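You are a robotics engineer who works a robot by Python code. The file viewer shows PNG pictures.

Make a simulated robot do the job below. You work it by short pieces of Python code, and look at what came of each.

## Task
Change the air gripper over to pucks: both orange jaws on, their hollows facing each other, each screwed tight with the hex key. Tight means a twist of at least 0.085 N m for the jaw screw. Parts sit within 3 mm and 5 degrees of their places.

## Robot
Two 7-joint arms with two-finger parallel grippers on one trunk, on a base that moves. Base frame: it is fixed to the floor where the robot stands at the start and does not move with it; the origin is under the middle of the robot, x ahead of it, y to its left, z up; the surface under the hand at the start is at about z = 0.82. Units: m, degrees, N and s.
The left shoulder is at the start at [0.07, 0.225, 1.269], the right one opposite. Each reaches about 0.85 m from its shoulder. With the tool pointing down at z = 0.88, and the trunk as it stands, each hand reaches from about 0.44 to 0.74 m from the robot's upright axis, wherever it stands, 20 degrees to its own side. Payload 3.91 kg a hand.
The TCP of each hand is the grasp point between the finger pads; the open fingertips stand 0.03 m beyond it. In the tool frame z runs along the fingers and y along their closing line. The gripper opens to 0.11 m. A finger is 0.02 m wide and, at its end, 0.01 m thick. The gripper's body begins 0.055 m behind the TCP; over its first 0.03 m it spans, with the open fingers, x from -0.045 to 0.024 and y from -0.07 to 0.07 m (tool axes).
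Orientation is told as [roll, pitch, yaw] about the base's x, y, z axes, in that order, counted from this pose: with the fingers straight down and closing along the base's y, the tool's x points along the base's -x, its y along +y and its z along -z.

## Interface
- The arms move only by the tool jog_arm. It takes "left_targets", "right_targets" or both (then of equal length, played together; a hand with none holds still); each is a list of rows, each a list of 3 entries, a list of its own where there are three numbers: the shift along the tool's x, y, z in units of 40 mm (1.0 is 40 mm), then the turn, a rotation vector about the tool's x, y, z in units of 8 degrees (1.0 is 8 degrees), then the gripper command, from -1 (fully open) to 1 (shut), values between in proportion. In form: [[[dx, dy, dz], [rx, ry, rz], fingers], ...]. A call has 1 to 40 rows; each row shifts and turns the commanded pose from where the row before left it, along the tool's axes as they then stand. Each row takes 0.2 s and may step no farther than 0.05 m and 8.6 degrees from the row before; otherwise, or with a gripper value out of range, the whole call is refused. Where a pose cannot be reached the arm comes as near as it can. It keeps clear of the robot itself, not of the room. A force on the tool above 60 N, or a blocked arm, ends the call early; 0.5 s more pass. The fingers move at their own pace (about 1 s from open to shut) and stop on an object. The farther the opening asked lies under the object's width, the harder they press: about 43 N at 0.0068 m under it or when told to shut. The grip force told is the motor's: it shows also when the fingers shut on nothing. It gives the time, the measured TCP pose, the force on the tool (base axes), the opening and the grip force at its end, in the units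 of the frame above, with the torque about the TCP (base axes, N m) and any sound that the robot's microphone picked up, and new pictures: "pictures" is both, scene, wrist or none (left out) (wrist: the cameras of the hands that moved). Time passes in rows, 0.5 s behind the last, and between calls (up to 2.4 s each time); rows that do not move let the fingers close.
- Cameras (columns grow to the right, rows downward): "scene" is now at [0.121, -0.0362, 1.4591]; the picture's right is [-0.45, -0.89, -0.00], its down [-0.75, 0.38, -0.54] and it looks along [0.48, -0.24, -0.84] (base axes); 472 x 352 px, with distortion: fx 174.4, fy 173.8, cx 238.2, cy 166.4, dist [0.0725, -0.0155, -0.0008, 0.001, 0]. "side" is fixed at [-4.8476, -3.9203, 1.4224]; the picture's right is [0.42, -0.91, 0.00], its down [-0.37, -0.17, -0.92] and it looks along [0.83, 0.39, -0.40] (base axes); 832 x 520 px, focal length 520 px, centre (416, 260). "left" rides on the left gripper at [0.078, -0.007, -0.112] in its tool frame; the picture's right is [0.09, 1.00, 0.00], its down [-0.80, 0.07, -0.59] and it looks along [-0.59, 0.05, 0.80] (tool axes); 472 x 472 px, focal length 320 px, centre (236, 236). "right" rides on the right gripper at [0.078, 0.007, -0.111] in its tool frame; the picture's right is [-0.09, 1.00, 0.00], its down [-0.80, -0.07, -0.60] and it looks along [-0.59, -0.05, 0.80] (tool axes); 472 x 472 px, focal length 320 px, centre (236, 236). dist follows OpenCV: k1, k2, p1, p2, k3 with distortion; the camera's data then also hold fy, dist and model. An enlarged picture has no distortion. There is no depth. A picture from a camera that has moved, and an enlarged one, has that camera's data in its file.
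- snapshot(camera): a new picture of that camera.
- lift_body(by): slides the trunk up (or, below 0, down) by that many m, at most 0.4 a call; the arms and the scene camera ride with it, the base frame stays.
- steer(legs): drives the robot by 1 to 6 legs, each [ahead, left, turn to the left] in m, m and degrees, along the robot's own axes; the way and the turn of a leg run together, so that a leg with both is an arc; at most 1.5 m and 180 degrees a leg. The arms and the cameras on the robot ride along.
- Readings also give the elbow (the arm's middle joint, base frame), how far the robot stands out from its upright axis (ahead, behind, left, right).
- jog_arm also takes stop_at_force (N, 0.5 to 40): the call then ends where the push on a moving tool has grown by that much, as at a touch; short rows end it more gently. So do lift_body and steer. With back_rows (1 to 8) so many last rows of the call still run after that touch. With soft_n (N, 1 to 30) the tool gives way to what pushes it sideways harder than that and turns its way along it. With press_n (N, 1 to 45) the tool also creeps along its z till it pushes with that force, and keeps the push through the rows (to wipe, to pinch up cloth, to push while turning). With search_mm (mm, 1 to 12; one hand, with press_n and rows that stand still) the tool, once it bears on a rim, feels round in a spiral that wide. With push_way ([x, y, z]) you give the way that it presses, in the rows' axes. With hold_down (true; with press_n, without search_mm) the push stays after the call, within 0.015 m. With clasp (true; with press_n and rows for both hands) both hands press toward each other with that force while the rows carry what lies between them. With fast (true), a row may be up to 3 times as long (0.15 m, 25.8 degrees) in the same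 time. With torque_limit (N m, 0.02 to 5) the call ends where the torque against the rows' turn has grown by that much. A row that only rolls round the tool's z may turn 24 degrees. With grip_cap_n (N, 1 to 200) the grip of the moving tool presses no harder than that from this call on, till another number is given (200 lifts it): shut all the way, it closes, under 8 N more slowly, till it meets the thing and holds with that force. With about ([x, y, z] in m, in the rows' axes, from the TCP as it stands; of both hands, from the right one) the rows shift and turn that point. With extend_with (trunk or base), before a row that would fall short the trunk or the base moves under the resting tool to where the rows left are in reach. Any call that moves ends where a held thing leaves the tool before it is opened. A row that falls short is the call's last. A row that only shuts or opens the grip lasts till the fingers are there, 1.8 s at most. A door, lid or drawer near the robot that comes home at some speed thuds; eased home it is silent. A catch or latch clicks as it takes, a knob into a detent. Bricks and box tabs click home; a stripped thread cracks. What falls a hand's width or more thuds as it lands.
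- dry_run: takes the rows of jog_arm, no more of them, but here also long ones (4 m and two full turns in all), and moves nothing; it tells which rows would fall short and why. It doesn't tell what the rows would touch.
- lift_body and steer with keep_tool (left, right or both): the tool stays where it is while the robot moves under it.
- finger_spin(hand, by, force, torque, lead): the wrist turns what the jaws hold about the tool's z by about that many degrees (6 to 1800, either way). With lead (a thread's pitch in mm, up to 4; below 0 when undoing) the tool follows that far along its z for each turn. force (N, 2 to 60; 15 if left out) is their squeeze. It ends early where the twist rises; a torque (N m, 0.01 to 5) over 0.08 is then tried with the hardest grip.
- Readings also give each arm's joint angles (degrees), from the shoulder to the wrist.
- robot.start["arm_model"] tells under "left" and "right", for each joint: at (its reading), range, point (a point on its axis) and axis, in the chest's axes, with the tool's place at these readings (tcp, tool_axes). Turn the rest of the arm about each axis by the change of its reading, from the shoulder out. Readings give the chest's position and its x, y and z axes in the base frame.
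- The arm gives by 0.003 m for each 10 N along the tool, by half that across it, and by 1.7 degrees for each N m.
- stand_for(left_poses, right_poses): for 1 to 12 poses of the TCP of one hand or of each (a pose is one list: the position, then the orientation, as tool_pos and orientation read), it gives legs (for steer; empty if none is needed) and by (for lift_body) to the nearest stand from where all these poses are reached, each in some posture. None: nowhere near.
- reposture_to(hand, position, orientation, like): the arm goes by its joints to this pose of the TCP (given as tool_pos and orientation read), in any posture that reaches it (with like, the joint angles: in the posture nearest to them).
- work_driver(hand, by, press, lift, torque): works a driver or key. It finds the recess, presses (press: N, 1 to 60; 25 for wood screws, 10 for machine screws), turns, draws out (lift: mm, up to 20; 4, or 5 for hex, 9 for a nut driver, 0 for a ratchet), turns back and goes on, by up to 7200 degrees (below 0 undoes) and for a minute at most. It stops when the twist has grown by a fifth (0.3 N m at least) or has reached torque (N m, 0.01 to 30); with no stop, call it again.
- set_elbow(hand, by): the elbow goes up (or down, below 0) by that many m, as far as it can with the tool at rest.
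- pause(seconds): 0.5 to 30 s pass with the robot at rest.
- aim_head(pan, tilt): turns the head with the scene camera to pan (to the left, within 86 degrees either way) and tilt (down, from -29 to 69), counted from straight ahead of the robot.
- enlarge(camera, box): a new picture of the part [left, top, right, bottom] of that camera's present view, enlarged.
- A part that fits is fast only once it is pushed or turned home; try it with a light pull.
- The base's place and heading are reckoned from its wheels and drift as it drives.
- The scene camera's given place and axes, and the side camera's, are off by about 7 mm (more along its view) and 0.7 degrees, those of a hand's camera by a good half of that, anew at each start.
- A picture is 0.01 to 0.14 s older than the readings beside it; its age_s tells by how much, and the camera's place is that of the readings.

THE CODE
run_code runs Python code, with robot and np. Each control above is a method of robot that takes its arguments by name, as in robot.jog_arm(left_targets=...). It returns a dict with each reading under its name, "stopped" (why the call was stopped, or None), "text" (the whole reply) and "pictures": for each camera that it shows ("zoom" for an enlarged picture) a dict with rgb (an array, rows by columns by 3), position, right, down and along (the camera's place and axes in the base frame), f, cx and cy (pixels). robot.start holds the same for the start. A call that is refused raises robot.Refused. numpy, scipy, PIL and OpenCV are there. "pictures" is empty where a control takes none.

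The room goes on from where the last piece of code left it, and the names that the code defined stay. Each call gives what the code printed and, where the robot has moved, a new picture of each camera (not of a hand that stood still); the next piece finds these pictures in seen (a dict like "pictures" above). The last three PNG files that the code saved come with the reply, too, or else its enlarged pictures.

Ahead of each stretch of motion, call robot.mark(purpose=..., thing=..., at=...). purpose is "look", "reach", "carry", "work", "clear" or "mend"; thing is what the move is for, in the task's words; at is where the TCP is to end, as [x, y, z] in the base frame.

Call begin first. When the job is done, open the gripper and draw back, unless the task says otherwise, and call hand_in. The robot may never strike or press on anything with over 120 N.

Request:
begin()

```text
The code runs in /workdir/runs/start0.
t: 0.0
left_tool_pos: [0.37, -0.0644, 1.1173]
left_orientation: [0.1, -0.1, 0.1]
left_ft_force: [0.4, -0.1, -0.1]
left_moment: [-0.03, 0.0, -0.01]
left_opening: 0.1098
left_gripper_force: 0.0
left_joint angles: [115.5, 4.2, -92.9, 101.4, -83.7, 24.5, -172.0]
left_elbow: [0.3405, 0.2261, 1.396]
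right_tool_pos: [0.3402, -0.3859, 1.0916]
right_orientation: [0.1, 0.2, 0.0]
right_ft_force: [-0.4, -0.2, 0.2]
right_moment: [-0.01, 0.02, 0.01]
right_opening: 0.11
right_gripper_force: 0.1
right_joint angles: [8.1, 113.1, -2.0, 127.2, -80.7, 22.0, 126.9]
right_elbow: [0.0734, -0.5005, 1.3884]
trunk travel left (down, up): [-0.764, 0.176]
robot x, y, heading: [-0.0022, 0.0002, 0.3]
stands out: [0.414, 0.265, 0.286, 0.583]
chest position: [0.0042, -0.0017, 1.2682]
chest axes: [[1.0, 0.0, -0.0032], [0.0, 1.0, 0.0021], [0.0032, -0.0021, 1.0]]
head pan, tilt: [-26.6, 57.2]
at 0 s; pictures: scene, right, left, side
```

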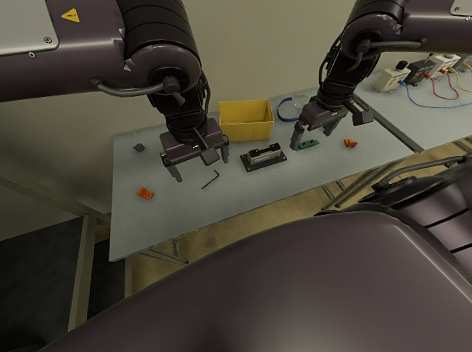

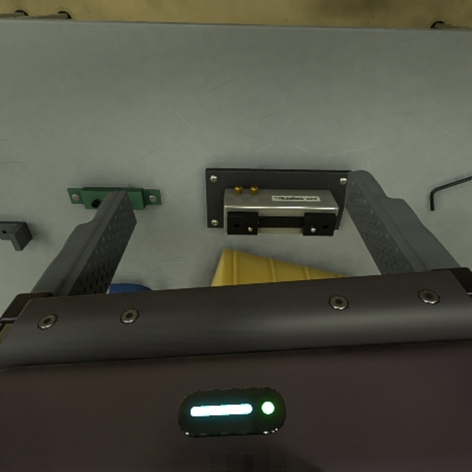

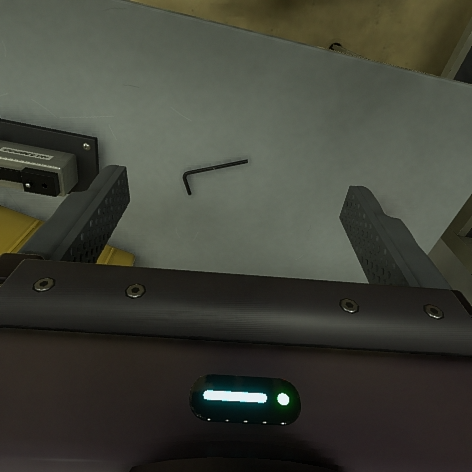

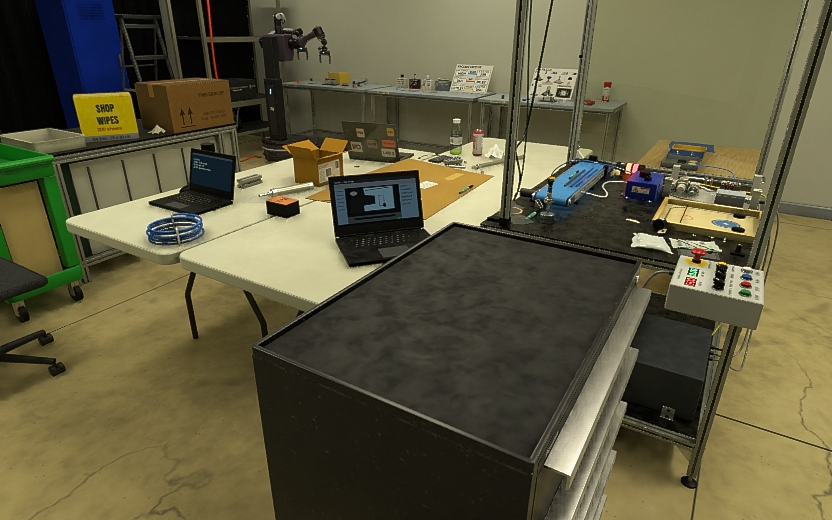

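```python
import numpy as np, cv2
from PIL import Image
print(robot.start.keys())
for k,v in robot.start['pictures'].items():
    print(k,{a:b for a,b in v.items() if a!='rgb'})
print(robot.start['arm_model'])
def save(p,name):
    Image.fromarray(np.asarray(p['rgb']).astype('uint8')).save(name)
z1=robot.enlarge(camera='right',box=[195,140,355,260])
print({a:b for a,b in z1['pictures']['zoom'].items() if a!='rgb'}, z1['pictures']['zoom']['rgb'].shape)
save(z1['pictures']['zoom'],'a.png')
z2=robot.enlarge(camera='right',box=[0,160,180,280]);save(z2['pictures']['zoom'],'b.png')
z3=robot.enlarge(camera='scene',box=[110,90,380,240]);save(z3['pictures']['zoom'],'c.png')
```

```text
dict_keys(['stopped', 'text', 't', 'left_tool_pos', 'left_orientation', 'left_ft_force', 'left_moment', 'left_opening', 'left_gripper_force', 'left_joint angles', 'left_elbow', 'right_tool_pos', 'right_orientation', 'right_ft_force', 'right_moment', 'right_opening', 'right_gripper_force', 'right_joint angles', 'right_elbow', 'trunk travel left (down, up)', 'robot x, y, heading', 'stands out', 'chest position', 'chest axes', 'head pan, tilt', 'pictures', 'arm_model'])
scene {'position': array([ 0.121 , -0.0362,  1.4591]), 'right': array([-4.470e-01, -8.945e-01, -4.000e-04]), 'down': array([-0.7536,  0.3768, -0.5387]), 'along': array([ 0.482 , -0.2405, -0.8425]), 'f': 174.4, 'cx': 238.2, 'cy': 166.4, 'fy': 173.8, 'dist': array([ 0.0725, -0.0155, -0.0008,  0.001 ,  0.    ]), 'model': 'radial', 'age_s': 0.029}
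right {'position': array([ 0.2622, -0.3773,  1.204 ]), 'right': array([8.780e-02, 9.961e-01, 4.000e-04]), 'down': array([ 0.801 , -0.0708,  0.5944]), 'along': array([ 0.5921, -0.0518, -0.8042]), 'f': 320.4, 'cx': 236.0, 'cy': 236.0, 'age_s': 0.048}
left {'position': array([ 0.2908, -0.0707,  1.229 ]), 'right': array([-9.100e-02,  9.959e-01,  8.000e-04]), 'down': array([0.7995, 0.0725, 0.5963]), 'along': array([ 0.5937,  0.0548, -0.8028]), 'f': 320.4, 'cx': 236.0, 'cy': 236.0, 'age_s': 0.04}
side {'position': array([-4.8476, -3.9203,  1.4224]), 'right': array([ 0.4206, -0.9072,  0.    ]), 'down': array([-0.3656, -0.1695, -0.9152]), 'along': array([ 0.8303,  0.385 , -0.403 ]), 'f': 520.1, 'cx': 416.0, 'cy': 260.0, 'age_s': 0.092}
{'left': {'at': [115.5, 4.23, -92.95, 101.36, -83.69, 24.46, -171.97], 'range': [[-66.0, 170.0], [-23.0, 147.0], [-147.0, 147.0], [2.0, 144.0], [-84.0, 84.0], [-115.0, 115.0], [-172.0, 172.0]], 'point': [[0.066, 0.1576, 0.0001], [0.066, 0.2276, -0.0001], [0.1469, 0.2343, 0.0388], [0.3374, 0.2301, 0.1293], [0.3297, -0.0549, 0.11], [0.3609, -0.0593, 0.042], [0.3613, -0.0595, -0.013]], 'axis': [[0.0, -1.0, 0.0021], [-0.4333, 0.0019, 0.9012], [-0.8988, -0.0746, -0.432], [0.4293, 0.0494, -0.9018], [-0.8986, 0.123, -0.4211], [0.1367, 0.9906, -0.0024], [-0.0073, 0.0035, 1.0]], 'slides': [False, False, False, False, False, False, False], 'tcp': [0.3623, -0.06, -0.148], 'tool_axes': [[-1.0, -0.003, -0.0073], [-0.003, 1.0, -0.0035], [0.0073, -0.0035, -1.0]]}, 'right': {'at': [8.08, 113.15, -1.97, 127.17, -80.73, 21.97, 126.93], 'range': [[-66.0, 170.0], [-23.0, 147.0], [-147.0, 147.0], [2.0, 144.0], [-84.0, 84.0], [-115.0, 115.0], [-172.0, 172.0]], 'point': [[0.066, -0.1524, 0.0007], [0.066, -0.2224, 0.0009], [0.0609, -0.3051, 0.036], [0.0689, -0.4982, 0.1204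], [0.3154, -0.3579, 0.0862], [0.3326, -0.3805, 0.0168], [0.3329, -0.3807, -0.0382]], 'axis': [[0.0, -1.0, 0.0021], [-0.9896, -0.0003, -0.1437], [-0.0565, -0.9187, 0.3909], [-0.098, 0.3948, 0.9135], [0.5553, -0.7401, 0.3794], [0.7993, 0.6009, 0.0023], [0.0053, -0.0032, -1.0]], 'slides': [False, False, False, False, False, False, False], 'tcp': [0.3336, -0.3811, -0.1732], 'tool_axes': [[-1.0, -0.0001, -0.0053], [-0.0001, 1.0, -0.0032], [0.0053, -0.0032, -1.0]]}}
{'position': array([ 0.2622, -0.3773,  1.204 ]), 'right': array([8.780e-02, 9.961e-01, 4.000e-04]), 'down': array([ 0.801 , -0.0708,  0.5944]), 'along': array([ 0.5921, -0.0518, -0.8042]), 'f': 945.3, 'cx': 120.9, 'cy': 342.2, 'age_s': 0.048} (472, 472, 3)
at 0 s; pictures: a.png, b.png, c.png
```

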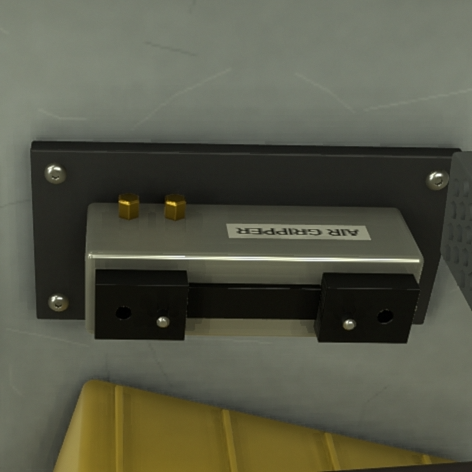

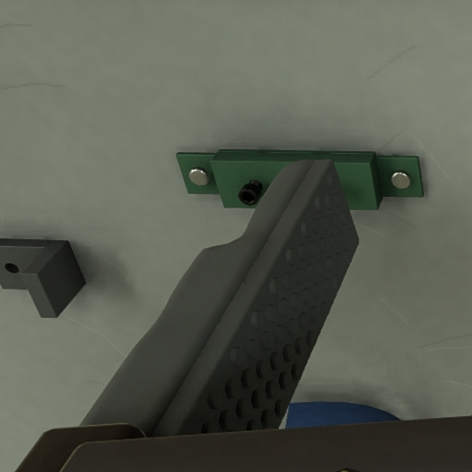

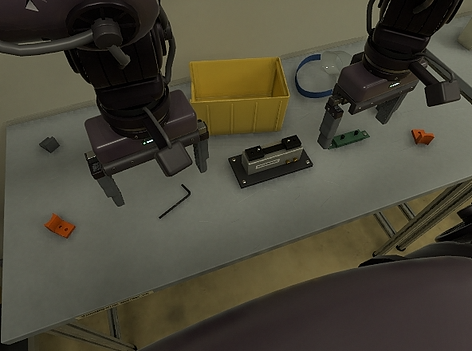

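```python
def zoom(cam,box,name=None):
    z=robot.enlarge(camera=cam,box=[int(b) for b in box])['pictures']['zoom']
    if name: save(z,name)
    return z
Z={}
Z['jl0']=zoom('scene',[120,173,172,212],'a.png')
Z['jr0']=zoom('scene',[325,124,377,163],'b.png')
Z['hold0']=zoom('scene',[282,124,334,163],'c.png')
for k in Z: print(k,Z[k]['rgb'].shape,{a:b for a,b in Z[k].items() if a!='rgb'})
```

```text
jl0 (351, 472, 3) {'position': array([ 0.121 , -0.0362,  1.4591]), 'right': array([-4.470e-01, -8.945e-01, -4.000e-04]), 'down': array([-0.7536,  0.3768, -0.5387]), 'along': array([ 0.482 , -0.2405, -0.8425]), 'f': 1583.6, 'cx': 1055.0, 'cy': -59.4, 'age_s': 0.029}
jr0 (351, 472, 3) {'position': array([ 0.121 , -0.0362,  1.4591]), 'right': array([-4.470e-01, -8.945e-01, -4.000e-04]), 'down': array([-0.7536,  0.3768, -0.5387]), 'along': array([ 0.482 , -0.2405, -0.8425]), 'f': 1593.6, 'cx': -762.0, 'cy': 380.2, 'age_s': 0.029}
hold0 (351, 472, 3) {'position': array([ 0.121 , -0.0362,  1.4591]), 'right': array([-4.470e-01, -8.945e-01, -4.000e-04]), 'down': array([-0.7536,  0.3768, -0.5387]), 'along': array([ 0.482 , -0.2405, -0.8425]), 'f': 1577.1, 'cx': -384.4, 'cy': 380.6, 'age_s': 0.029}
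at 0 s; pictures: a.png, b.png, c.png
```

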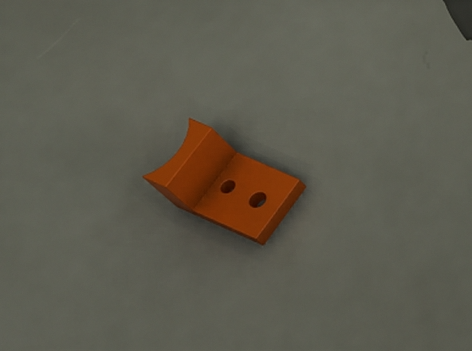

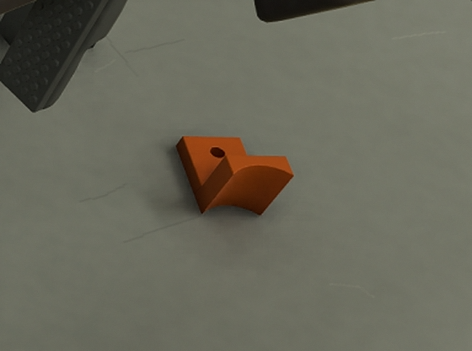

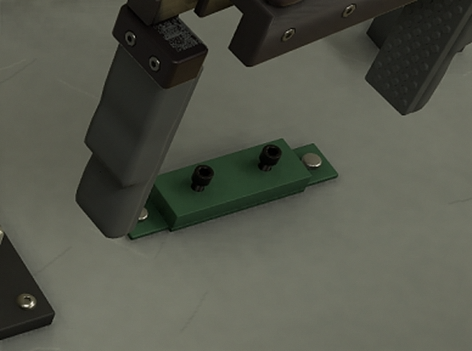

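```python
Z['ag0']=zoom('scene',[236,137,292,179],'a.png')
Z['key0']=zoom('left',[172,135,262,225],'b.png')
Z['ag0r']=zoom('right',[215,175,345,255],'c.png')
Z['key0s']=zoom('scene',[184,160,236,199])
```

```text
at 0 s; pictures: a.png, b.png, c.png
```

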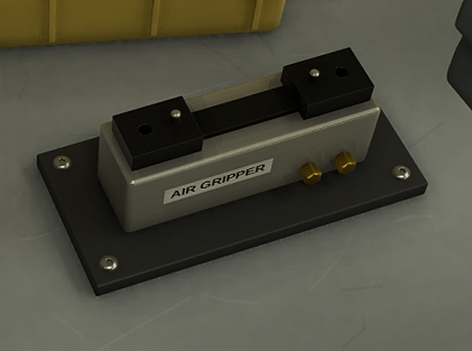

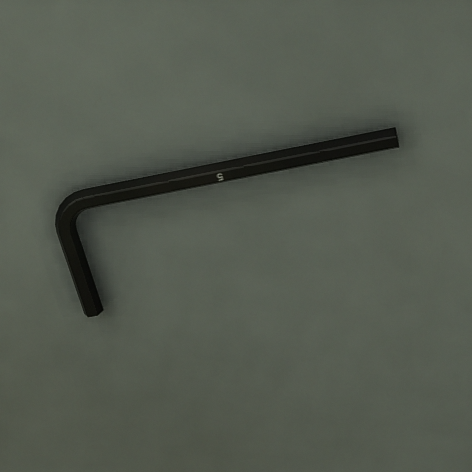

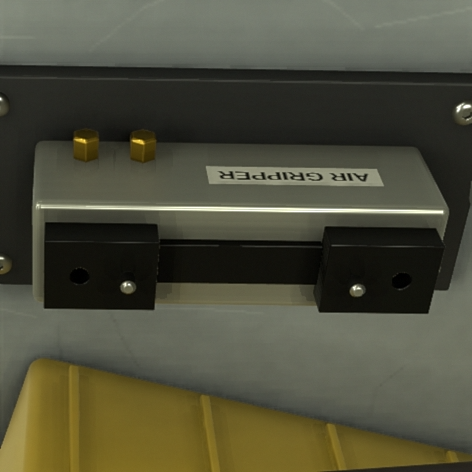

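```python
def ray(p,u,v):
    if 'dist' in p and p['dist'] is not None:
        K=np.array([[p['f'],0,p['cx']],[0,p.get('fy',p['f']),p['cy']],[0,0,1.]])
        x,y=cv2.undistortPoints(np.array([[[u,v]]],float),K,np.array(p['dist']))[0,0]
    else:
        x=(u-p['cx'])/p['f'];y=(v-p['cy'])/p['f']
    d=np.array(p['along'])+x*np.array(p['right'])+y*np.array(p['down'])
    return np.array(p['position']),d/np.linalg.norm(d)
def onz(p,u,v,z):
    o,d=ray(p,u,v);return o+d*(z-o[2])/d[2]
def tri(*obs):
    A=np.zeros((3,3));b=np.zeros(3);rs=[]
    for p,u,v in obs:
        o,d=ray(p,u,v);M=np.eye(3)-np.outer(d,d);A+=M;b+=M@o;rs.append((o,M))
    X=np.linalg.solve(A,b)
    return X,[round(float(np.linalg.norm(M@(X-o))),4) for o,M in rs]
def proj(p,X):
    X=np.asarray(X)-p['position'];z=X@p['along']
    return np.array([p['cx']+p['f']*(X@p['right'])/z,p['cy']+p['f']*(X@p['down'])/z])
np.set_printoptions(precision=4,suppress=True,linewidth=150)
Z['ag0w']=z1['pictures']['zoom'];Z['hold0r']=z2['pictures']['zoom']
print('holeL',tri((Z['ag0'],145,130),(Z['ag0r'],401,281)))
print('pinL',tri((Z['ag0'],176,114),(Z['ag0r'],358,291)))
print('pinR',tri((Z['ag0'],315,73),(Z['ag0r'],128,288)))
print('holeR',tri((Z['ag0'],341,72),(Z['ag0r'],79,276)))
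print('bolt near L',tri((Z['ag0'],108,263),(Z['ag0w'],437,180)))
print('bolt near R',tri((Z['ag0'],402,173),(Z['ag0w'],55,173)))
print('screwR',tri((Z['hold0'],271,151),(Z['hold0r'],248,196)))
print('holder bolt R',tri((Z['hold0'],312,160),(Z['hold0r'],199,177)))
Z['ag0l']=zoom('left',[0,110,110,220],'a.png')
save(Z['key0s'],'b.png')
Z['grey']=zoom('scene',[112,128,164,167],'c.png')
```

```text
holeL (array([ 0.4907, -0.2877,  0.8812]), [0.0047, 0.0047])
pinL (array([ 0.4883, -0.3034,  0.8881]), [0.0048, 0.0048])
pinR (array([ 0.4791, -0.3789,  0.8894]), [0.0052, 0.0052])
holeR (array([ 0.4776, -0.395 ,  0.8829]), [0.005, 0.005])
bolt near L (array([ 0.4617, -0.2538,  0.8208]), [0.0045, 0.0045])
bolt near R (array([ 0.4419, -0.4227,  0.8216]), [0.0056, 0.0056])
screwR (array([ 0.457 , -0.5806,  0.8387]), [0.0057, 0.0057])
holder bolt R (array([ 0.4534, -0.6128,  0.8194]), [0.0065, 0.0065])
at 0 s; pictures: a.png, b.png, c.png
```

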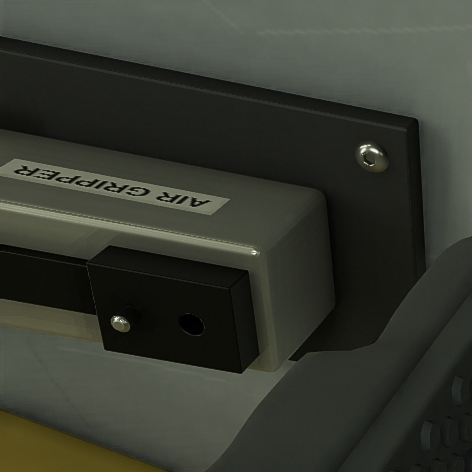

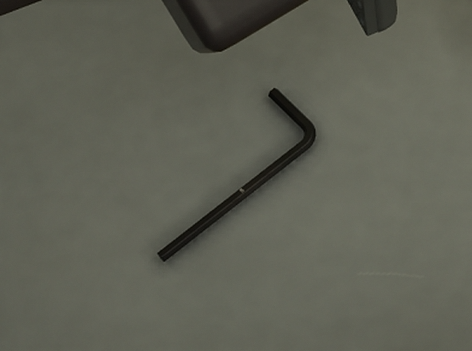

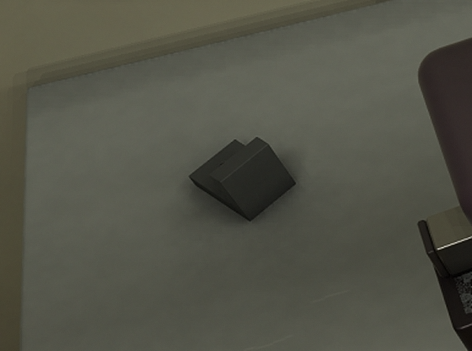

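```python
print('holeL r-l',tri((Z['ag0l'],191,324),(Z['ag0r'],401,281)))
print('pinL r-l',tri((Z['ag0l'],121,324),(Z['ag0r'],358,291)))
print('bolt r-l',tri((Z['ag0l'],371,157),(Z['ag0w'],437,180)))
print('holeL s-l',tri((Z['ag0l'],191,324),(Z['ag0'],145,130)))
print('key long end',tri((Z['key0'],397,138),(Z['key0s'],161,257)))
print('key short end',tri((Z['key0'],94,312),(Z['key0s'],273,92)))
for z in (0.82,):
    print('key L',onz(Z['key0'],397,138,z),onz(Z['key0'],62,204,z),onz(Z['key0'],94,312,z))
    print('key S',onz(Z['key0s'],161,257,z),onz(Z['key0s'],315,135,z),onz(Z['key0s'],273,92,z))
    print('jl',[onz(Z['jl0'],u,v,z) for u,v in [(264,244),(305,187),(190,211)]], onz(Z['jl0'],257,199,z+.008),onz(Z['jl0'],228,186,z+.008))
    print('jr',[onz(Z['jr0'],u,v,z) for u,v in [(202,214),(261,215),(176,146)]], onz(Z['jr0'],217,152,z+.008))
    print('screws',onz(Z['hold0'],203,171,.845),onz(Z['hold0'],271,151,.845))
big=lambda p,box,s,name: Image.fromarray(p['rgb'].astype('uint8')).crop(box).resize(((box[2]-box[0])*s,(box[3]-box[1])*s),Image.BICUBIC).save(name)
big(Z['jl0'],(120,100,330,260),4,'a.png')
big(Z['jr0'],(150,110,320,240),5,'b.png')
big(Z['hold0'],(120,120,350,250),4,'c.png')
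```

```text
holeL r-l (array([ 0.4964, -0.2868,  0.8787]), [0.0015, 0.0015])
pinL r-l (array([ 0.4947, -0.3026,  0.8849]), [0.0016, 0.0016])
bolt r-l (array([ 0.4664, -0.2528,  0.8194]), [0.0011, 0.0011])
holeL s-l (array([ 0.5042, -0.2981,  0.8565]), [0.003, 0.003])
key long end (array([ 0.4795, -0.0381,  0.783 ]), [0.0035, 0.0035])
key short end (array([ 0.616 , -0.1366,  0.6583]), [0.0027, 0.0027])
key L [ 0.4663 -0.0384  0.82  ] [ 0.4928 -0.1248  0.82  ] [ 0.5246 -0.1161  0.82  ]
key S [ 0.4572 -0.0403  0.82  ] [ 0.4843 -0.1269  0.82  ] [ 0.5151 -0.1183  0.82  ]
jl [array([0.5001, 0.152 , 0.82  ]), array([0.5188, 0.1306, 0.82  ]), array([0.5297, 0.1775, 0.82  ])] [0.5174 0.1482 0.828 ] [0.5291 0.1581 0.828 ]
jr [array([ 0.3568, -0.7032,  0.82  ]), array([ 0.3429, -0.7296,  0.82  ]), array([ 0.3969, -0.7245,  0.82  ])] [ 0.3809 -0.7319  0.828 ]
screws [ 0.4521 -0.533   0.845 ] [ 0.4472 -0.5722  0.845 ]
at 0 s; pictures: a.png, b.png, c.png
```

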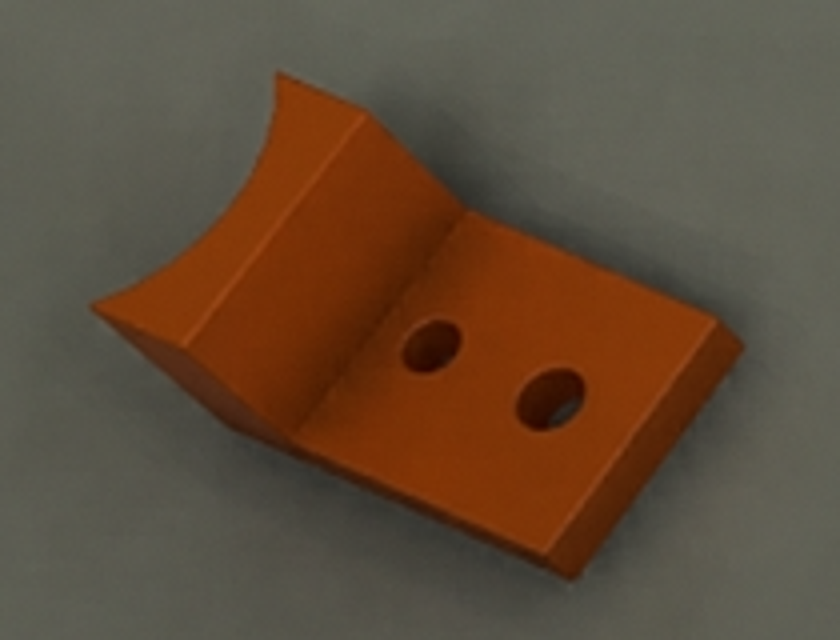

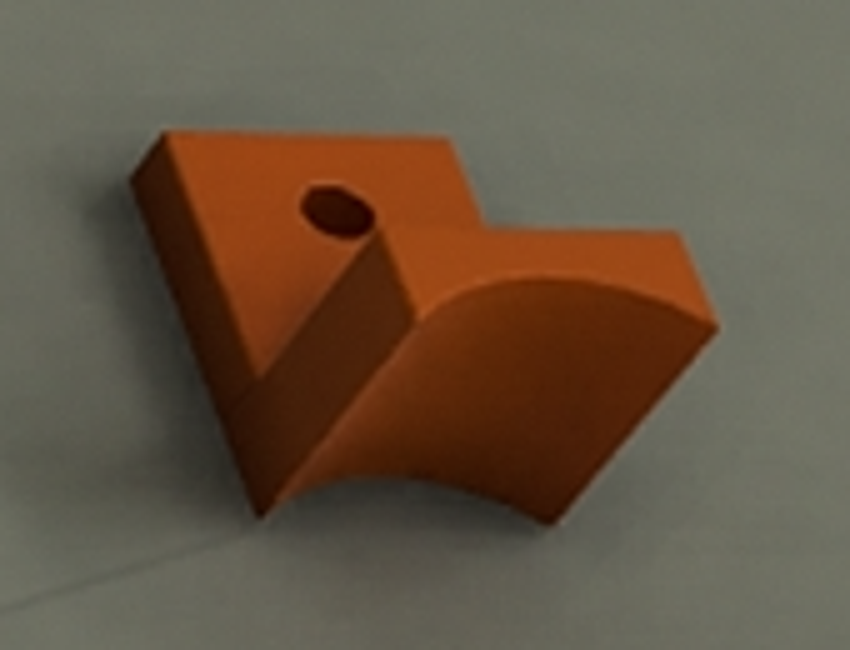

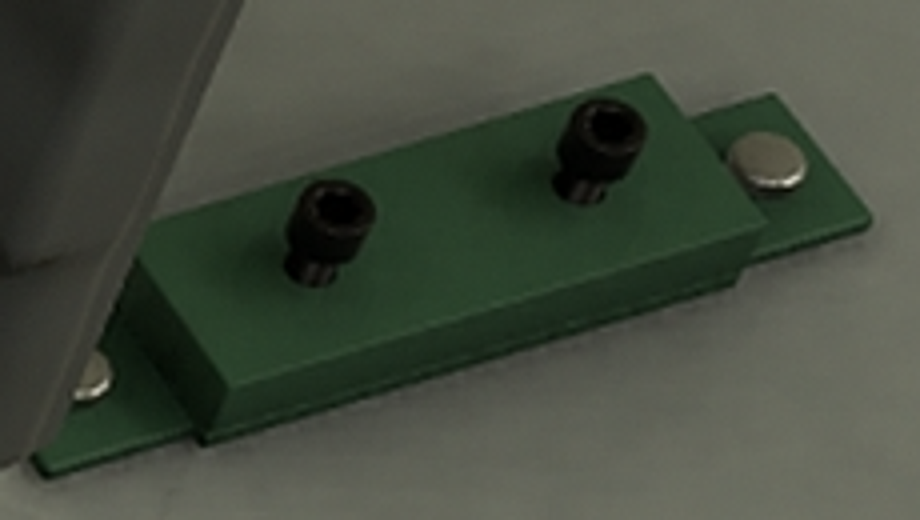

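```python
from scipy.spatial.transform import Rotation as Rot, Slerp
R0=np.diag([-1.,1,-1])
def RM(rpy): return Rot.from_euler('xyz',rpy,degrees=True).as_matrix()@R0
def RPY(R): return Rot.from_matrix(R@R0).as_euler('xyz',degrees=True)
S=robot.start
for h in('left','right'):
    p=S['pictures'][h];R=RM(S[h+'_orientation']);t=np.array(S[h+'_tool_pos'])
    print(h,R.T@(p['position']-t),R.T@p['right'],R.T@p['down'],R.T@p['along'])
Z['fr1']=zoom('right',[70,175,150,255],'a.png')
Z['fr2']=zoom('right',[335,160,415,240],'b.png')
Z['fl1']=zoom('left',[70,155,150,235],'c.png')
Z['fl2']=zoom('left',[325,175,405,255])
def sf(**k):
    r=robot.stand_for(**k);print(r['text'])
sf(right_poses=[[0.37,-0.73,0.86,0,0,152],[0.48,-0.39,0.92,0,0,83],[0.455,-0.54,0.87,0,0,83],[0.495,-0.287,0.92,0,0,83],[0.495,-0.287,1.0,0,0,0]])
sf(left_poses=[[0.525,0.16,0.86,0,0,40],[0.495,-0.30,0.92,0,0,-97],[0.48,-0.08,0.85,0,0,107]])
sf(left_poses=[[0.525,0.16,0.86,0,0,-140],[0.495,-0.30,0.92,0,0,83],[0.48,-0.08,0.85,0,0,-73]])
```

```text
left [ 0.079  -0.006  -0.1118] [0.0893 0.9961 0.0008] [-0.8007  0.0721 -0.5948] [-0.5924  0.0524  0.8039]
right [ 0.0784  0.0088 -0.1121] [-0.0878  0.9961  0.001 ] [-0.7989 -0.0698 -0.5973] [-0.5949 -0.0532  0.802 ]
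legs: [[0.075, -0.075, 0.0]]
by: 0.0
legs: [[0.075, -0.15, 0.0]]
by: 0.0
legs: [[0.075, -0.15, 0.0]]
by: 0.0
at 0 s; pictures: scene, side, a.png, b.png, c.png
```

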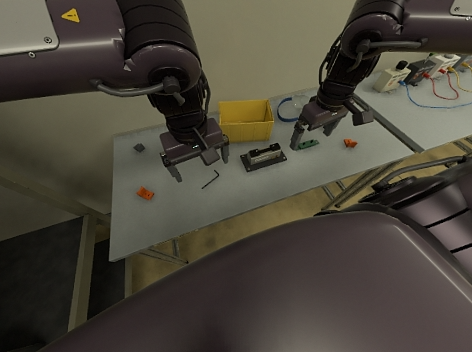

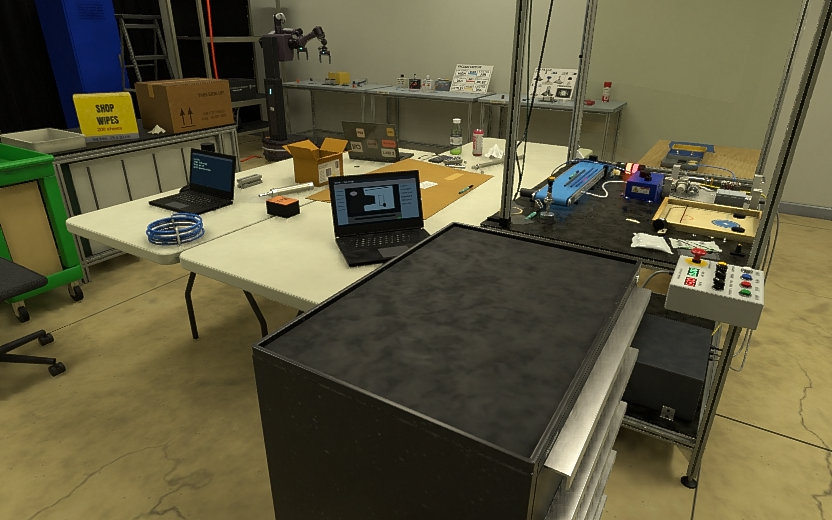

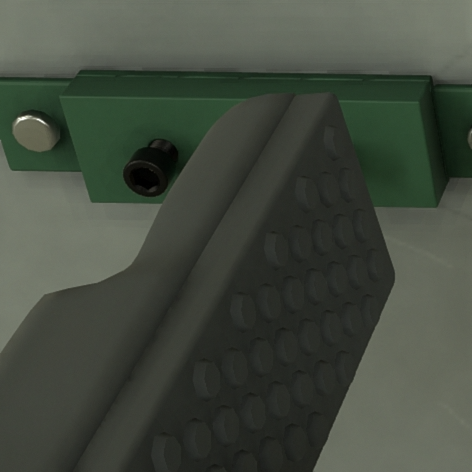

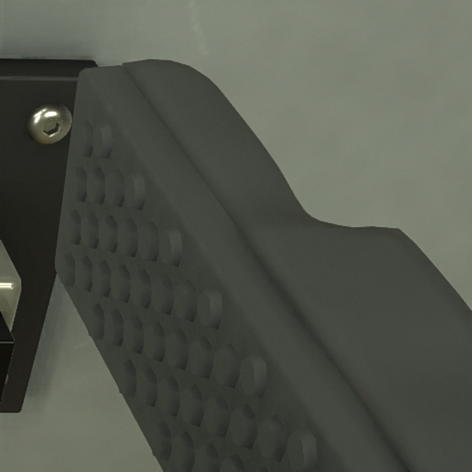

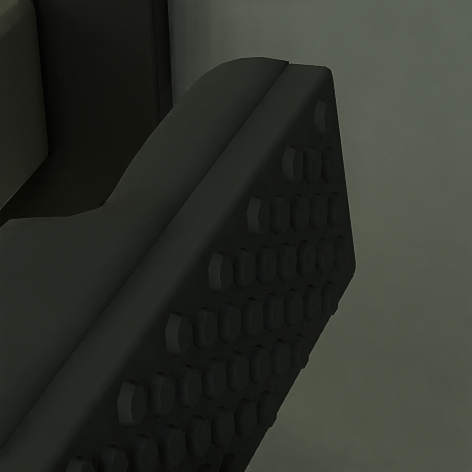

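```python
ST=dict(robot.start)
def upd(r):
    global ST
    for k,v in r.items():
        if k not in('pictures','text'): ST[k]=v
    return r
def pose(h,st=None):
    st=st or ST
    return np.array(st[h+'_tool_pos'],float),RM(st[h+'_orientation'])
def gcmd(w): return float(np.clip(1-2*w/0.11,-1,1))
def rows_from(poses,grips):
    rows=[]
    for (p0,Ra),(p1,Rb),g in zip(poses[:-1],poses[1:],grips):
        d=Ra.T@(p1-p0)/0.04; w=Rot.from_matrix(Ra.T@Rb).as_rotvec(degrees=True)/8
        rows.append([[float(x) for x in d],[float(x) for x in w],float(g)])
    return rows
def yawR(y): return RM([0,0,y])
def dry(h,wps):
    # wps: list of (pos,yaw) long rows, yaw unwrapped
    p,R=pose(h);ps=[(p,R)];y0=RPY(R)[2]
    for q,y in wps:
        q=np.array(q,float);n=int(max(1,np.ceil(abs(y-y0)/60)))
        for i in range(1,n+1): ps.append((p+(q-p)*i/n,yawR(y0+(y-y0)*i/n)))
        p=q;y0=y
    r=robot.dry_run(**{h+'_targets':rows_from(ps,[-1]*len(ps))});print(len(ps)-1,r['text']);return r
r=dry('right',[((0.37,-0.73,0.93),152),((0.37,-0.73,0.86),152),((0.37,-0.73,0.95),152),((0.48,-0.39,0.97),83),((0.48,-0.39,0.92),83),((0.455,-0.56,0.95),83),((0.455,-0.56,0.87),83),((0.495,-0.287,0.97),83),((0.495,-0.287,0.92),83)])
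print(r.keys())
r=dry('left',[((0.525,0.16,0.93),40),((0.525,0.16,0.86),40),((0.525,0.16,0.96),40),((0.495,-0.30,0.97),-97),((0.495,-0.30,0.92),-97)])
r=dry('left',[((0.525,0.16,0.93),220),((0.525,0.16,0.86),220),((0.525,0.16,0.96),220),((0.495,-0.30,0.97),83),((0.495,-0.30,0.92),83)])
```

```text
12 right hand would fall short: row 4 (row 4: joint 1 at its end (1 is at the shoulder); short by 0.041 m and 0.0 degrees; another posture of the arm reaches the last pose; with extend_with the robot looks for a place from which the rows are in reach)
dict_keys(['stopped', 'text', 'right hand would fall short', 'pictures'])
7 left hand would fall short: row 4, 5, 6, 7 (row 4: joint 3, 7 at its end (1 is at the shoulder); short by 0.032 m and 11.0 degrees; no clear posture reaches the last pose from here; it does with the base 0.0 m ahead and -0.2 to the left; with extend_with the robot looks for a place from which the rows are in reach)
10 left hand would fall short: row 8, 9, 10 (row 8: the arm would meet the robot's body; short by 0.009 m and 3.0 degrees; no clear posture reaches the last pose from here; it does with the base 0.0 m ahead and -0.2 to the left; with extend_with the robot looks for a place from which the rows are in reach)
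at 0 s; pictures: scene, side
```

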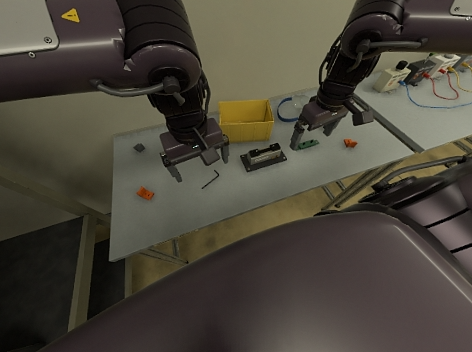

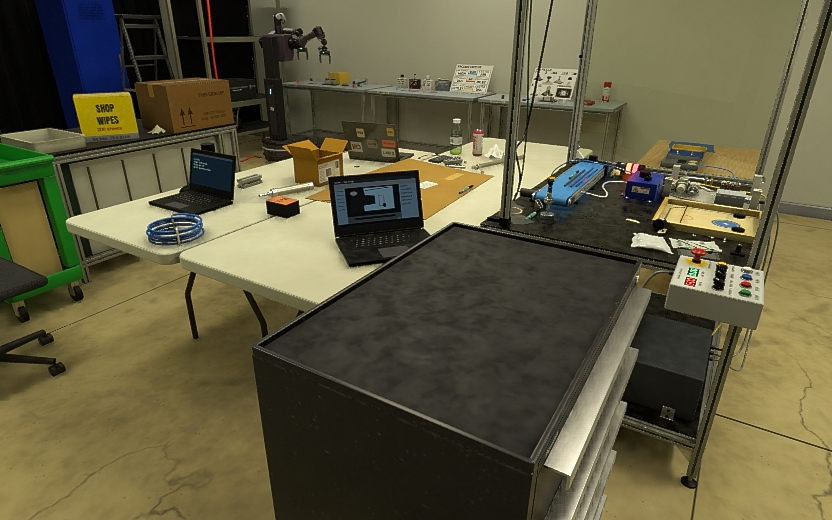

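```python
from scipy.optimize import least_squares
AM=robot.start['arm_model']
def rod(a,t):
    K=np.array([[0,-a[2],a[1]],[a[2],0,-a[0]],[-a[1],a[0],0]]);return np.eye(3)+np.sin(t)*K+(1-np.cos(t))*K@K
AMn={h:dict(at=np.array(AM[h]['at']),pt=np.array(AM[h]['point']),ax=np.array([np.array(a)/np.linalg.norm(a) for a in AM[h]['axis']]),tcp=np.array(AM[h]['tcp']),Rt=np.array(AM[h]['tool_axes']).T,rng=np.array(AM[h]['range'])) for h in AM}
def fk(h,q,full=False):
    m=AMn[h];R=np.eye(3);t=np.zeros(3);P=[];A=[]
    for i in range(7):
        P.append(R@m['pt'][i]+t);A.append(R@m['ax'][i])
        Ri=rod(m['ax'][i],np.radians(q[i]-m['at'][i]));ti=m['pt'][i]-Ri@m['pt'][i]
        t=R@ti+t;R=R@Ri
    p=R@m['tcp']+t;Rt=R@m['Rt']
    return (p,Rt,np.array(P),np.array(A)) if full else (p,Rt)
def ik(h,p,R,q0,it=60,null=True):
    m=AMn[h];q=np.array(q0,float);lo,hi=m['rng'].T;mid=(lo+hi)/2;half=(hi-lo)/2
    for k in range(it):
        pp,RR,P,A=fk(h,q,True)
        e=np.r_[p-pp,0.3*Rot.from_matrix(R@RR.T).as_rotvec()]
        J=np.vstack([np.cross(A,pp-P).T,0.3*A.T])
        Ji=J.T@np.linalg.inv(J@J.T+1e-4*np.eye(6))
        dq=Ji@e
        if null and k<it-6:
            u=(q-mid)/half;g=-u**7/half*40
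            dq=dq+(np.eye(7)-np.linalg.pinv(J)@J)@g*0.5
        s=np.abs(dq).max()
        if s>0.3: dq*=0.3/s
        q=np.clip(q+np.degrees(dq),lo,hi)
    return q,np.linalg.norm(e),np.minimum(q-lo,hi-q)
print(fk('right',ST['right_joint angles']))
tasks={'right':[((0.37,-0.73,0.86),152),((0.37,-0.73,0.95),152),((0.48,-0.39,0.92),83),((0.455,-0.56,0.87),83),((0.495,-0.287,0.92),83),((0.495,-0.287,1.0),83),((0.48,-0.39,1.0),83)],
'left':[((0.525,0.16,0.86),220),((0.525,0.16,0.95),220),((0.495,-0.30,0.97),83),((0.495,-0.30,0.92),83),((0.48,-0.08,0.85),107)]}
for bx,by,bz in [(0,-0.2,0),(0.05,-0.2,0),(0,-0.2,-0.1),(0,-0.25,-0.1),(0.05,-0.2,-0.1),(0,-0.25,-0.18)]:
    print('base',bx,by,bz)
    c=np.array([0.004+bx,by,1.268+bz])
    for h in tasks:
        q=np.array(ST[h+'_joint angles']);q[6]=0
        for p,y in tasks[h]:
            q,e,mg=ik(h,np.array(p)-c,yawR(y),q)
            print('  ',h,p,y,np.round(q),round(e,4),round(mg.min()),mg.argmin()+1, np.round(fk(h,q,True)[2][3]+c,2))
```

```text
(array([ 0.3335, -0.3807, -0.1734]), array([[-1.    , -0.0012,  0.005 ],
       [-0.0012,  1.    , -0.0016],
       [-0.005 , -0.0017, -1.    ]]))
base 0 -0.2 0
   right (0.37, -0.73, 0.86) 152 [ 23.  83. -44.  85. -69.  -5. -64.] 0.0 15 5 [ 0.1  -0.72  1.23]
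   right (0.37, -0.73, 0.95) 152 [ 26.  90. -36.  93. -80.  -0. -60.] 0.0 4 5 [ 0.09 -0.72  1.27]
   right (0.48, -0.39, 0.92) 83 [  98.   39. -118.   97.  -67.    4.   65.] 0.0 17 5 [ 0.31 -0.6   1.3 ]
   right (0.455, -0.56, 0.87) 83 [  85.   63. -110.   93.  -66.   -3.   37.] 0.0 18 5 [ 0.22 -0.68  1.25]
   right (0.495, -0.287, 0.92) 83 [  98.   20. -118.   89.  -65.    8.   76.] 0.0 19 5 [ 0.36 -0.51  1.3 ]
   right (0.495, -0.287, 1.0) 83 [ 112.   20. -121.   95.  -65.   19.   80.] 0.0 19 5 [ 0.34 -0.51  1.37]
   right (0.48, -0.39, 1.0) 83 [ 114.   38. -124.  103.  -68.   15.   69.] 0.0 16 5 [ 0.3  -0.59  1.36]
   left (0.525, 0.16, 0.86) 220 [  85.   49. -111.   74.  -65.    4.  -24.] 0.0 19 5 [0.28 0.24 1.24]
   left (0.525, 0.16, 0.95) 220 [ 103.   51. -121.   82.  -71.   11.  -20.] 0.0 13 5 [0.27 0.25 1.3 ]
   left (0.495, -0.3, 0.97) 83 [ 103.  -14. -118.   64.  -67.   25. -107.] 0.0 9 2 [ 0.35 -0.06  1.32]
   left (0.495, -0.3, 0.92) 83 [  94.  -14. -117.   58.  -68.   18. -112.] 0.0 9 2 [ 0.36 -0.06  1.28]
   left (0.48, -0.08, 0.85) 107 [  86.   25. -115.   87.  -64.   -2. -101.] 0.0 20 5 [0.35 0.14 1.24]
base 0.05 -0.2 0
   right (0.37, -0.73, 0.86) 152 [  2.  96. -37.  96. -55.   2. -57.] 0.0 29 5 [ 0.14 -0.72  1.29]
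   right (0.37, -0.73, 0.95) 152 [  1. 114. -35. 106. -51.  14. -49.] 0.0 33 5 [ 0.13 -0.7   1.38]
   right (0.48, -0.39, 0.92) 83 [-66. 145.  41. 111. -51.   7.  77.] 0.0008 0 1 [ 0.36 -0.58  1.36]
   right (0.455, -0.56, 0.87) 83 [-58. 130.  15. 107. -38.   6.  53.] 0.0 8 1 [ 0.3  -0.65  1.36]
   right (0.495, -0.287, 0.92) 83 [-66. 147.  52. 105. -55.   8.  87.] 0.1182 0 1 [ 0.36 -0.57  1.36]
   right (0.495, -0.287, 1.0) 83 [-66. 147.  62. 107. -67.  14.  86.] 0.0608 0 1 [ 0.36 -0.57  1.37]
   right (0.48, -0.39, 1.0) 83 [-55. 142.  45. 116. -59.  15.  78.] 0.0 5 2 [ 0.33 -0.6   1.4 ]
   left (0.525, 0.16, 0.86) 220 [  84.   58. -110.   87.  -65.   -2.  -21.] 0.0 19 5 [0.29 0.27 1.24]
   left (0.525, 0.16, 0.95) 220 [ 105.   61. -121.   95.  -72.    6.  -16.] 0.0 12 5 [0.28 0.28 1.3 ]
   left (0.495, -0.3, 0.97) 83 [ 105.  -10. -116.   78.  -65.   20.  -98.] 0.0 13 2 [ 0.4  -0.04  1.34]
   left (0.495, -0.3, 0.92) 83 [  96.  -11. -115.   73.  -66.   13. -102.] 0.0 12 2 [ 0.41 -0.05  1.29]
   left (0.48, -0.08, 0.85) 107 [  86.   29. -115.   98.  -64.   -7.  -95.] 0.0 20 5 [0.39 0.16 1.24]
base 0 -0.2 -0.1
   right (0.37, -0.73, 0.86) 152 [-18. 114. -15.  99. -53.  18. -47.] 0.0 31 5 [ 0.12 -0.7   1.28]
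   right (0.37, -0.73, 0.95) 152 [ -5. 124. -19. 102. -58.  28. -47.] 0.0 23 2 [ 0.1  -0.67  1.33]
   right (0.48, -0.39, 0.92) 83 [-57. 145.  48. 105. -62.  21.  72.] 0.0 2 2 [ 0.29 -0.58  1.3 ]
   right (0.455, -0.56, 0.87) 83 [-47. 130.  22. 104. -53.  18.  51.] 0.0 17 2 [ 0.23 -0.65  1.29]
   right (0.495, -0.287, 0.92) 83 [-66. 147.  64.  96. -70.  18.  79.] 0.0862 0 1 [ 0.31 -0.57  1.27]
   right (0.495, -0.287, 1.0) 83 [-60. 147.  66.  95. -76.  27.  77.] 0.0785 0 2 [ 0.3  -0.57  1.29]
   right (0.48, -0.39, 1.0) 83 [-47. 146.  50. 105. -69.  30.  70.] 0.0 1 2 [ 0.27 -0.58  1.33]
   left (0.525, 0.16, 0.86) 220 [ 105.   51. -122.   83.  -71.   12.  -19.] 0.0 13 5 [0.27 0.25 1.21]
   left (0.525, 0.16, 0.95) 220 [ 123.   49. -133.   86.  -75.   22.  -18.] 0.0 9 5 [0.25 0.24 1.27]
   left (0.495, -0.3, 0.97) 83 [ 119.  -14. -120.   69.  -65.   40. -103.] 0.0 9 2 [ 0.33 -0.06  1.3 ]
   left (0.495, -0.3, 0.92) 83 [ 111.  -13. -119.   67.  -66.   32. -105.] 0.0 10 2 [ 0.34 -0.06  1.26]
   left (0.48, -0.08, 0.85) 107 [ 105.   26. -120.   97.  -65.   10.  -93.] 0.0 19 5 [0.34 0.14 1.23]
base 0 -0.25 -0.1
   right (0.37, -0.73, 0.86) 152 [-18. 115. -12. 107. -54.  15. -39.] 0.0 30 5 [ 0.13 -0.75  1.28]
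   right (0.37, -0.73, 0.95) 152 [ -4. 124. -16. 110. -59.  25. -39.] 0.0 23 2 [ 0.1  -0.72  1.33]
   right (0.48, -0.39, 0.92) 83 [-63. 147.  57. 102. -67.  19.  77.] 0.0223 0 2 [ 0.31 -0.62  1.28]
   right (0.455, -0.56, 0.87) 83 [-51. 133.  28. 108. -53.  16.  59.] 0.0 14 2 [ 0.24 -0.68  1.29]
   right (0.495, -0.287, 0.92) 83 [-66. 147.  66.  94. -70.  18.  83.] 0.1445 0 1 [ 0.31 -0.62  1.27]
   right (0.495, -0.287, 1.0) 83 [-63. 147.  71.  92. -78.  26.  81.] 0.1307 0 2 [ 0.31 -0.62  1.28]
   right (0.48, -0.39, 1.0) 83 [-53. 147.  59. 102. -72.  29.  75.] 0.0219 0 2 [ 0.28 -0.62  1.32]
   left (0.525, 0.16, 0.86) 220 [ 105.   55. -123.   78.  -72.   13.  -28.] 0.0 12 5 [0.25 0.21 1.21]
   left (0.525, 0.16, 0.95) 220 [ 123.   52. -134.   80.  -77.   22.  -27.] 0.0 7 5 [0.24 0.21 1.26]
   left (0.495, -0.3, 0.97) 83 [ 121.   -4. -120.   79.  -64.   36. -104.] 0.0 19 2 [ 0.33 -0.06  1.31]
   left (0.495, -0.3, 0.92) 83 [ 113.   -4. -120.   78.  -64.   29. -105.] 0.0 19 2 [ 0.35 -0.06  1.28]
   left (0.48, -0.08, 0.85) 107 [ 105.   34. -121.  100.  -66.    9.  -99.] 0.0 18 5 [0.32 0.13 1.22]
base 0.05 -0.2 -0.1
   right (0.37, -0.73, 0.86) 152 [  3. 114. -36. 107. -53.  15. -49.] 0.0 31 5 [ 0.13 -0.7   1.28]
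   right (0.37, -0.73, 0.95) 152 [ 10. 125. -34. 110. -59.  26. -49.] 0.0 22 2 [ 0.11 -0.67  1.33]
   right (0.48, -0.39, 0.92) 83 [-52. 141.  46. 117. -61.  18.  78.] 0.0 6 2 [ 0.32 -0.6   1.31]
   right (0.455, -0.56, 0.87) 83 [-38. 124.  14. 115. -54.  13.  51.] 0.0 23 2 [ 0.24 -0.67  1.29]
   right (0.495, -0.287, 0.92) 83 [-66. 147.  64. 107. -69.  16.  86.] 0.0509 0 1 [ 0.36 -0.57  1.27]
   right (0.495, -0.287, 1.0) 83 [-56. 147.  66. 107. -73.  27.  86.] 0.0471 0 2 [ 0.34 -0.57  1.31]
   right (0.48, -0.39, 1.0) 83 [-41. 141.  48. 117. -67.  29.  77.] 0.0 6 2 [ 0.29 -0.6   1.34]
   left (0.525, 0.16, 0.86) 220 [ 108.   60. -122.   96.  -73.    7.  -16.] 0.0 11 5 [0.28 0.28 1.21]
   left (0.525, 0.16, 0.95) 220 [ 128.   58. -134.   99.  -77.   18.  -14.] 0.0 7 5 [0.26 0.27 1.26]
   left (0.495, -0.3, 0.97) 83 [ 122.  -10. -116.   82.  -63.   35.  -94.] 0.0 13 2 [ 0.37 -0.04  1.32]
   left (0.495, -0.3, 0.92) 83 [ 114.  -10. -116.   81.  -64.   28.  -95.] 0.0 13 2 [ 0.39 -0.04  1.28]
   left (0.48, -0.08, 0.85) 107 [ 106.   30. -120.  109.  -65.    6.  -86.] 0.0 19 5 [0.38 0.16 1.23]
base 0 -0.25 -0.18
   right (0.37, -0.73, 0.86) 152 [ -5. 123. -16. 110. -58.  24. -38.] 0.0 24 2 [ 0.1  -0.73  1.25]
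   right (0.37, -0.73, 0.95) 152 [  2. 131. -13. 108. -65.  36. -41.] 0.0 16 2 [ 0.08 -0.7   1.28]
   right (0.48, -0.39, 0.92) 83 [-53. 147.  59. 102. -72.  29.  75.] 0.0219 0 2 [ 0.28 -0.62  1.24]
   right (0.455, -0.56, 0.87) 83 [-39. 133.  29. 110. -62.  24.  57.] 0.0 14 2 [ 0.21 -0.69  1.24]
   right (0.495, -0.287, 0.92) 83 [-63. 147.  71.  92. -78.  26.  81.] 0.1307 0 2 [ 0.31 -0.62  1.2 ]
   right (0.495, -0.287, 1.0) 83 [-52. 147.  69.  89. -81.  37.  78.] 0.1408 0 2 [ 0.28 -0.62  1.25]
   right (0.48, -0.39, 1.0) 83 [-44. 147.  59.  98. -78.  39.  71.] 0.0372 0 2 [ 0.26 -0.62  1.27]
   left (0.525, 0.16, 0.86) 220 [ 121.   52. -133.   80.  -76.   21.  -27.] 0.0 8 5 [0.24 0.21 1.18]
   left (0.525, 0.16, 0.95) 220 [ 136.   46. -143.   79.  -80.   33.  -29.] 0.0 4 3 [0.23 0.18 1.23]
   left (0.495, -0.3, 0.97) 83 [ 132.   -6. -122.   77.  -63.   49. -105.] 0.0 17 2 [ 0.3  -0.07  1.28]
   left (0.495, -0.3, 0.92) 83 [ 125.   -5. -121.   79.  -63.   41. -104.] 0.0 18 2 [ 0.32 -0.06  1.25]
   left (0.48, -0.08, 0.85) 107 [ 119.   33. -125.  104.  -68.   20.  -96.] 0.0 16 5 [0.3  0.13 1.21]
at 0 s; pictures: none, as the robot has not moved
```

```python
sc=robot.start['pictures']['scene']
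print([onz(sc,u,v,0.815) for u,v in [(109,260),(230,217),(330,181),(420,152),(112,136)]])
zoom('side',[230,10,430,170],'a.png')
zoom('scene',[100,150,400,330],'b.png')
print([onz(sc,u,v,0.0) for u,v in [(180,262),(135,249),(322,212),(330,200)]])
```

```text
[array([0.3569, 0.3025, 0.815 ]), array([ 0.3047, -0.0939,  0.815 ]), array([ 0.2583, -0.5233,  0.815 ]), array([ 0.2018, -0.961 ,  0.815 ]), array([0.9124, 0.241 , 0.815 ])]
[array([0.4085, 0.2907, 0.    ]), array([0.6445, 0.5606, 0.    ]), array([ 0.2364, -0.8756,  0.    ]), array([ 0.2891, -1.009 ,  0.    ])]
at 0 s; pictures: a.png, b.png
```

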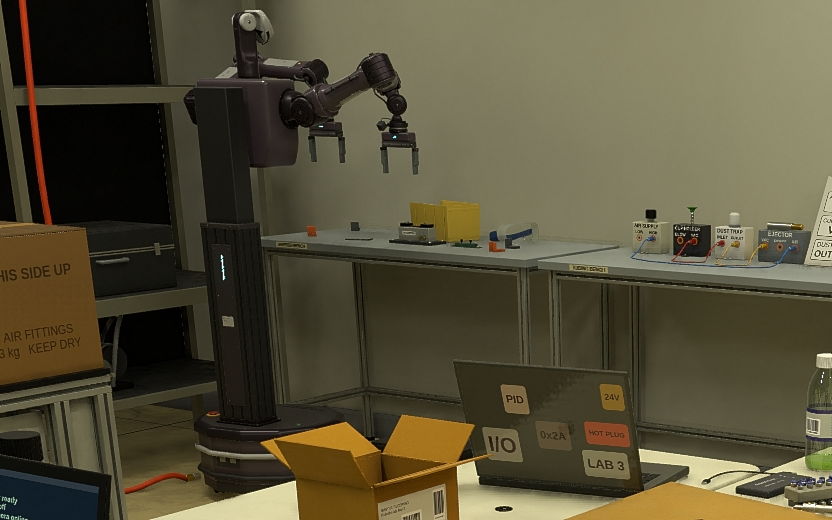

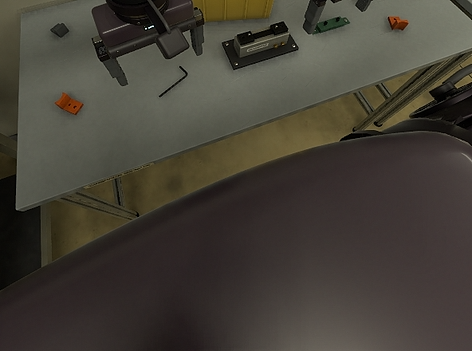

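```python
LOG=[]
def rep(r,hs=('left','right')):
    upd(r)
    print('t',r.get('t'),'stopped',r.get('stopped'))
    for h in hs:
        print(h,r[h+'_tool_pos'],r[h+'_orientation'],'F',r[h+'_ft_force'],'M',r[h+'_moment'],'open',r[h+'_opening'],'gf',r[h+'_gripper_force'],'q',r[h+'_joint angles'])
    known=set(robot.start.keys())
    ex={k:v for k,v in r.items() if k not in known}
    if ex: print(ex)
    return r
def tag(z,h):
    z['hand']=h
    if h in('left','right'): z['tp'],z['tR']=pose(h);z['open']=ST[h+'_opening']
    return z
for k in ['ag0r','ag0w','hold0r','fr1','fr2']: tag(Z[k],'right')
for k in ['key0','ag0l','fl1','fl2']: tag(Z[k],'left')
_zoom=zoom
def zoom(cam,box,name=None): return tag(_zoom(cam,box,name),cam)
robot.mark(purpose='reach',thing='orange jaws',at=[0.37,-0.586,1.09])
r=robot.steer(legs=[[0.03,-0.2,0]]);print(r['text']);upd(r)
```

```text
t: 2.4
left_tool_pos: [0.3988, -0.2686, 1.1177]
left_orientation: [0.2, 0.0, 0.1]
left_ft_force: [0.0, -0.4, 0.6]
left_moment: [0.0, 0.01, 0.01]
left_opening: 0.1098
left_gripper_force: 0.1
left_joint angles: [115.5, 4.3, -93.0, 101.4, -83.7, 24.5, -172.0]
left_elbow: [0.3719, 0.0263, 1.3958]
right_tool_pos: [0.3679, -0.5912, 1.0918]
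right_orientation: [0.1, 0.2, -0.2]
right_ft_force: [-0.1, -0.4, -0.2]
right_moment: [0.04, -0.02, 0.01]
right_opening: 0.11
right_gripper_force: 0.0
right_joint angles: [8.1, 113.1, -2.0, 127.2, -80.8, 22.1, 126.9]
right_elbow: [0.1012, -0.7065, 1.3898]
trunk travel left (down, up): [-0.764, 0.176]
robot x, y, heading: [0.0282, -0.2017, -0.3]
stands out: [0.415, 0.265, 0.286, 0.584]
chest position: [0.0334, -0.2068, 1.2683]
chest axes: [[1.0, -0.003, -0.0033], [0.003, 1.0, 0.0026], [0.0033, -0.0026, 1.0]]
head pan, tilt: [-26.6, 57.2]
at 2 s; pictures: scene, right, left, side
```

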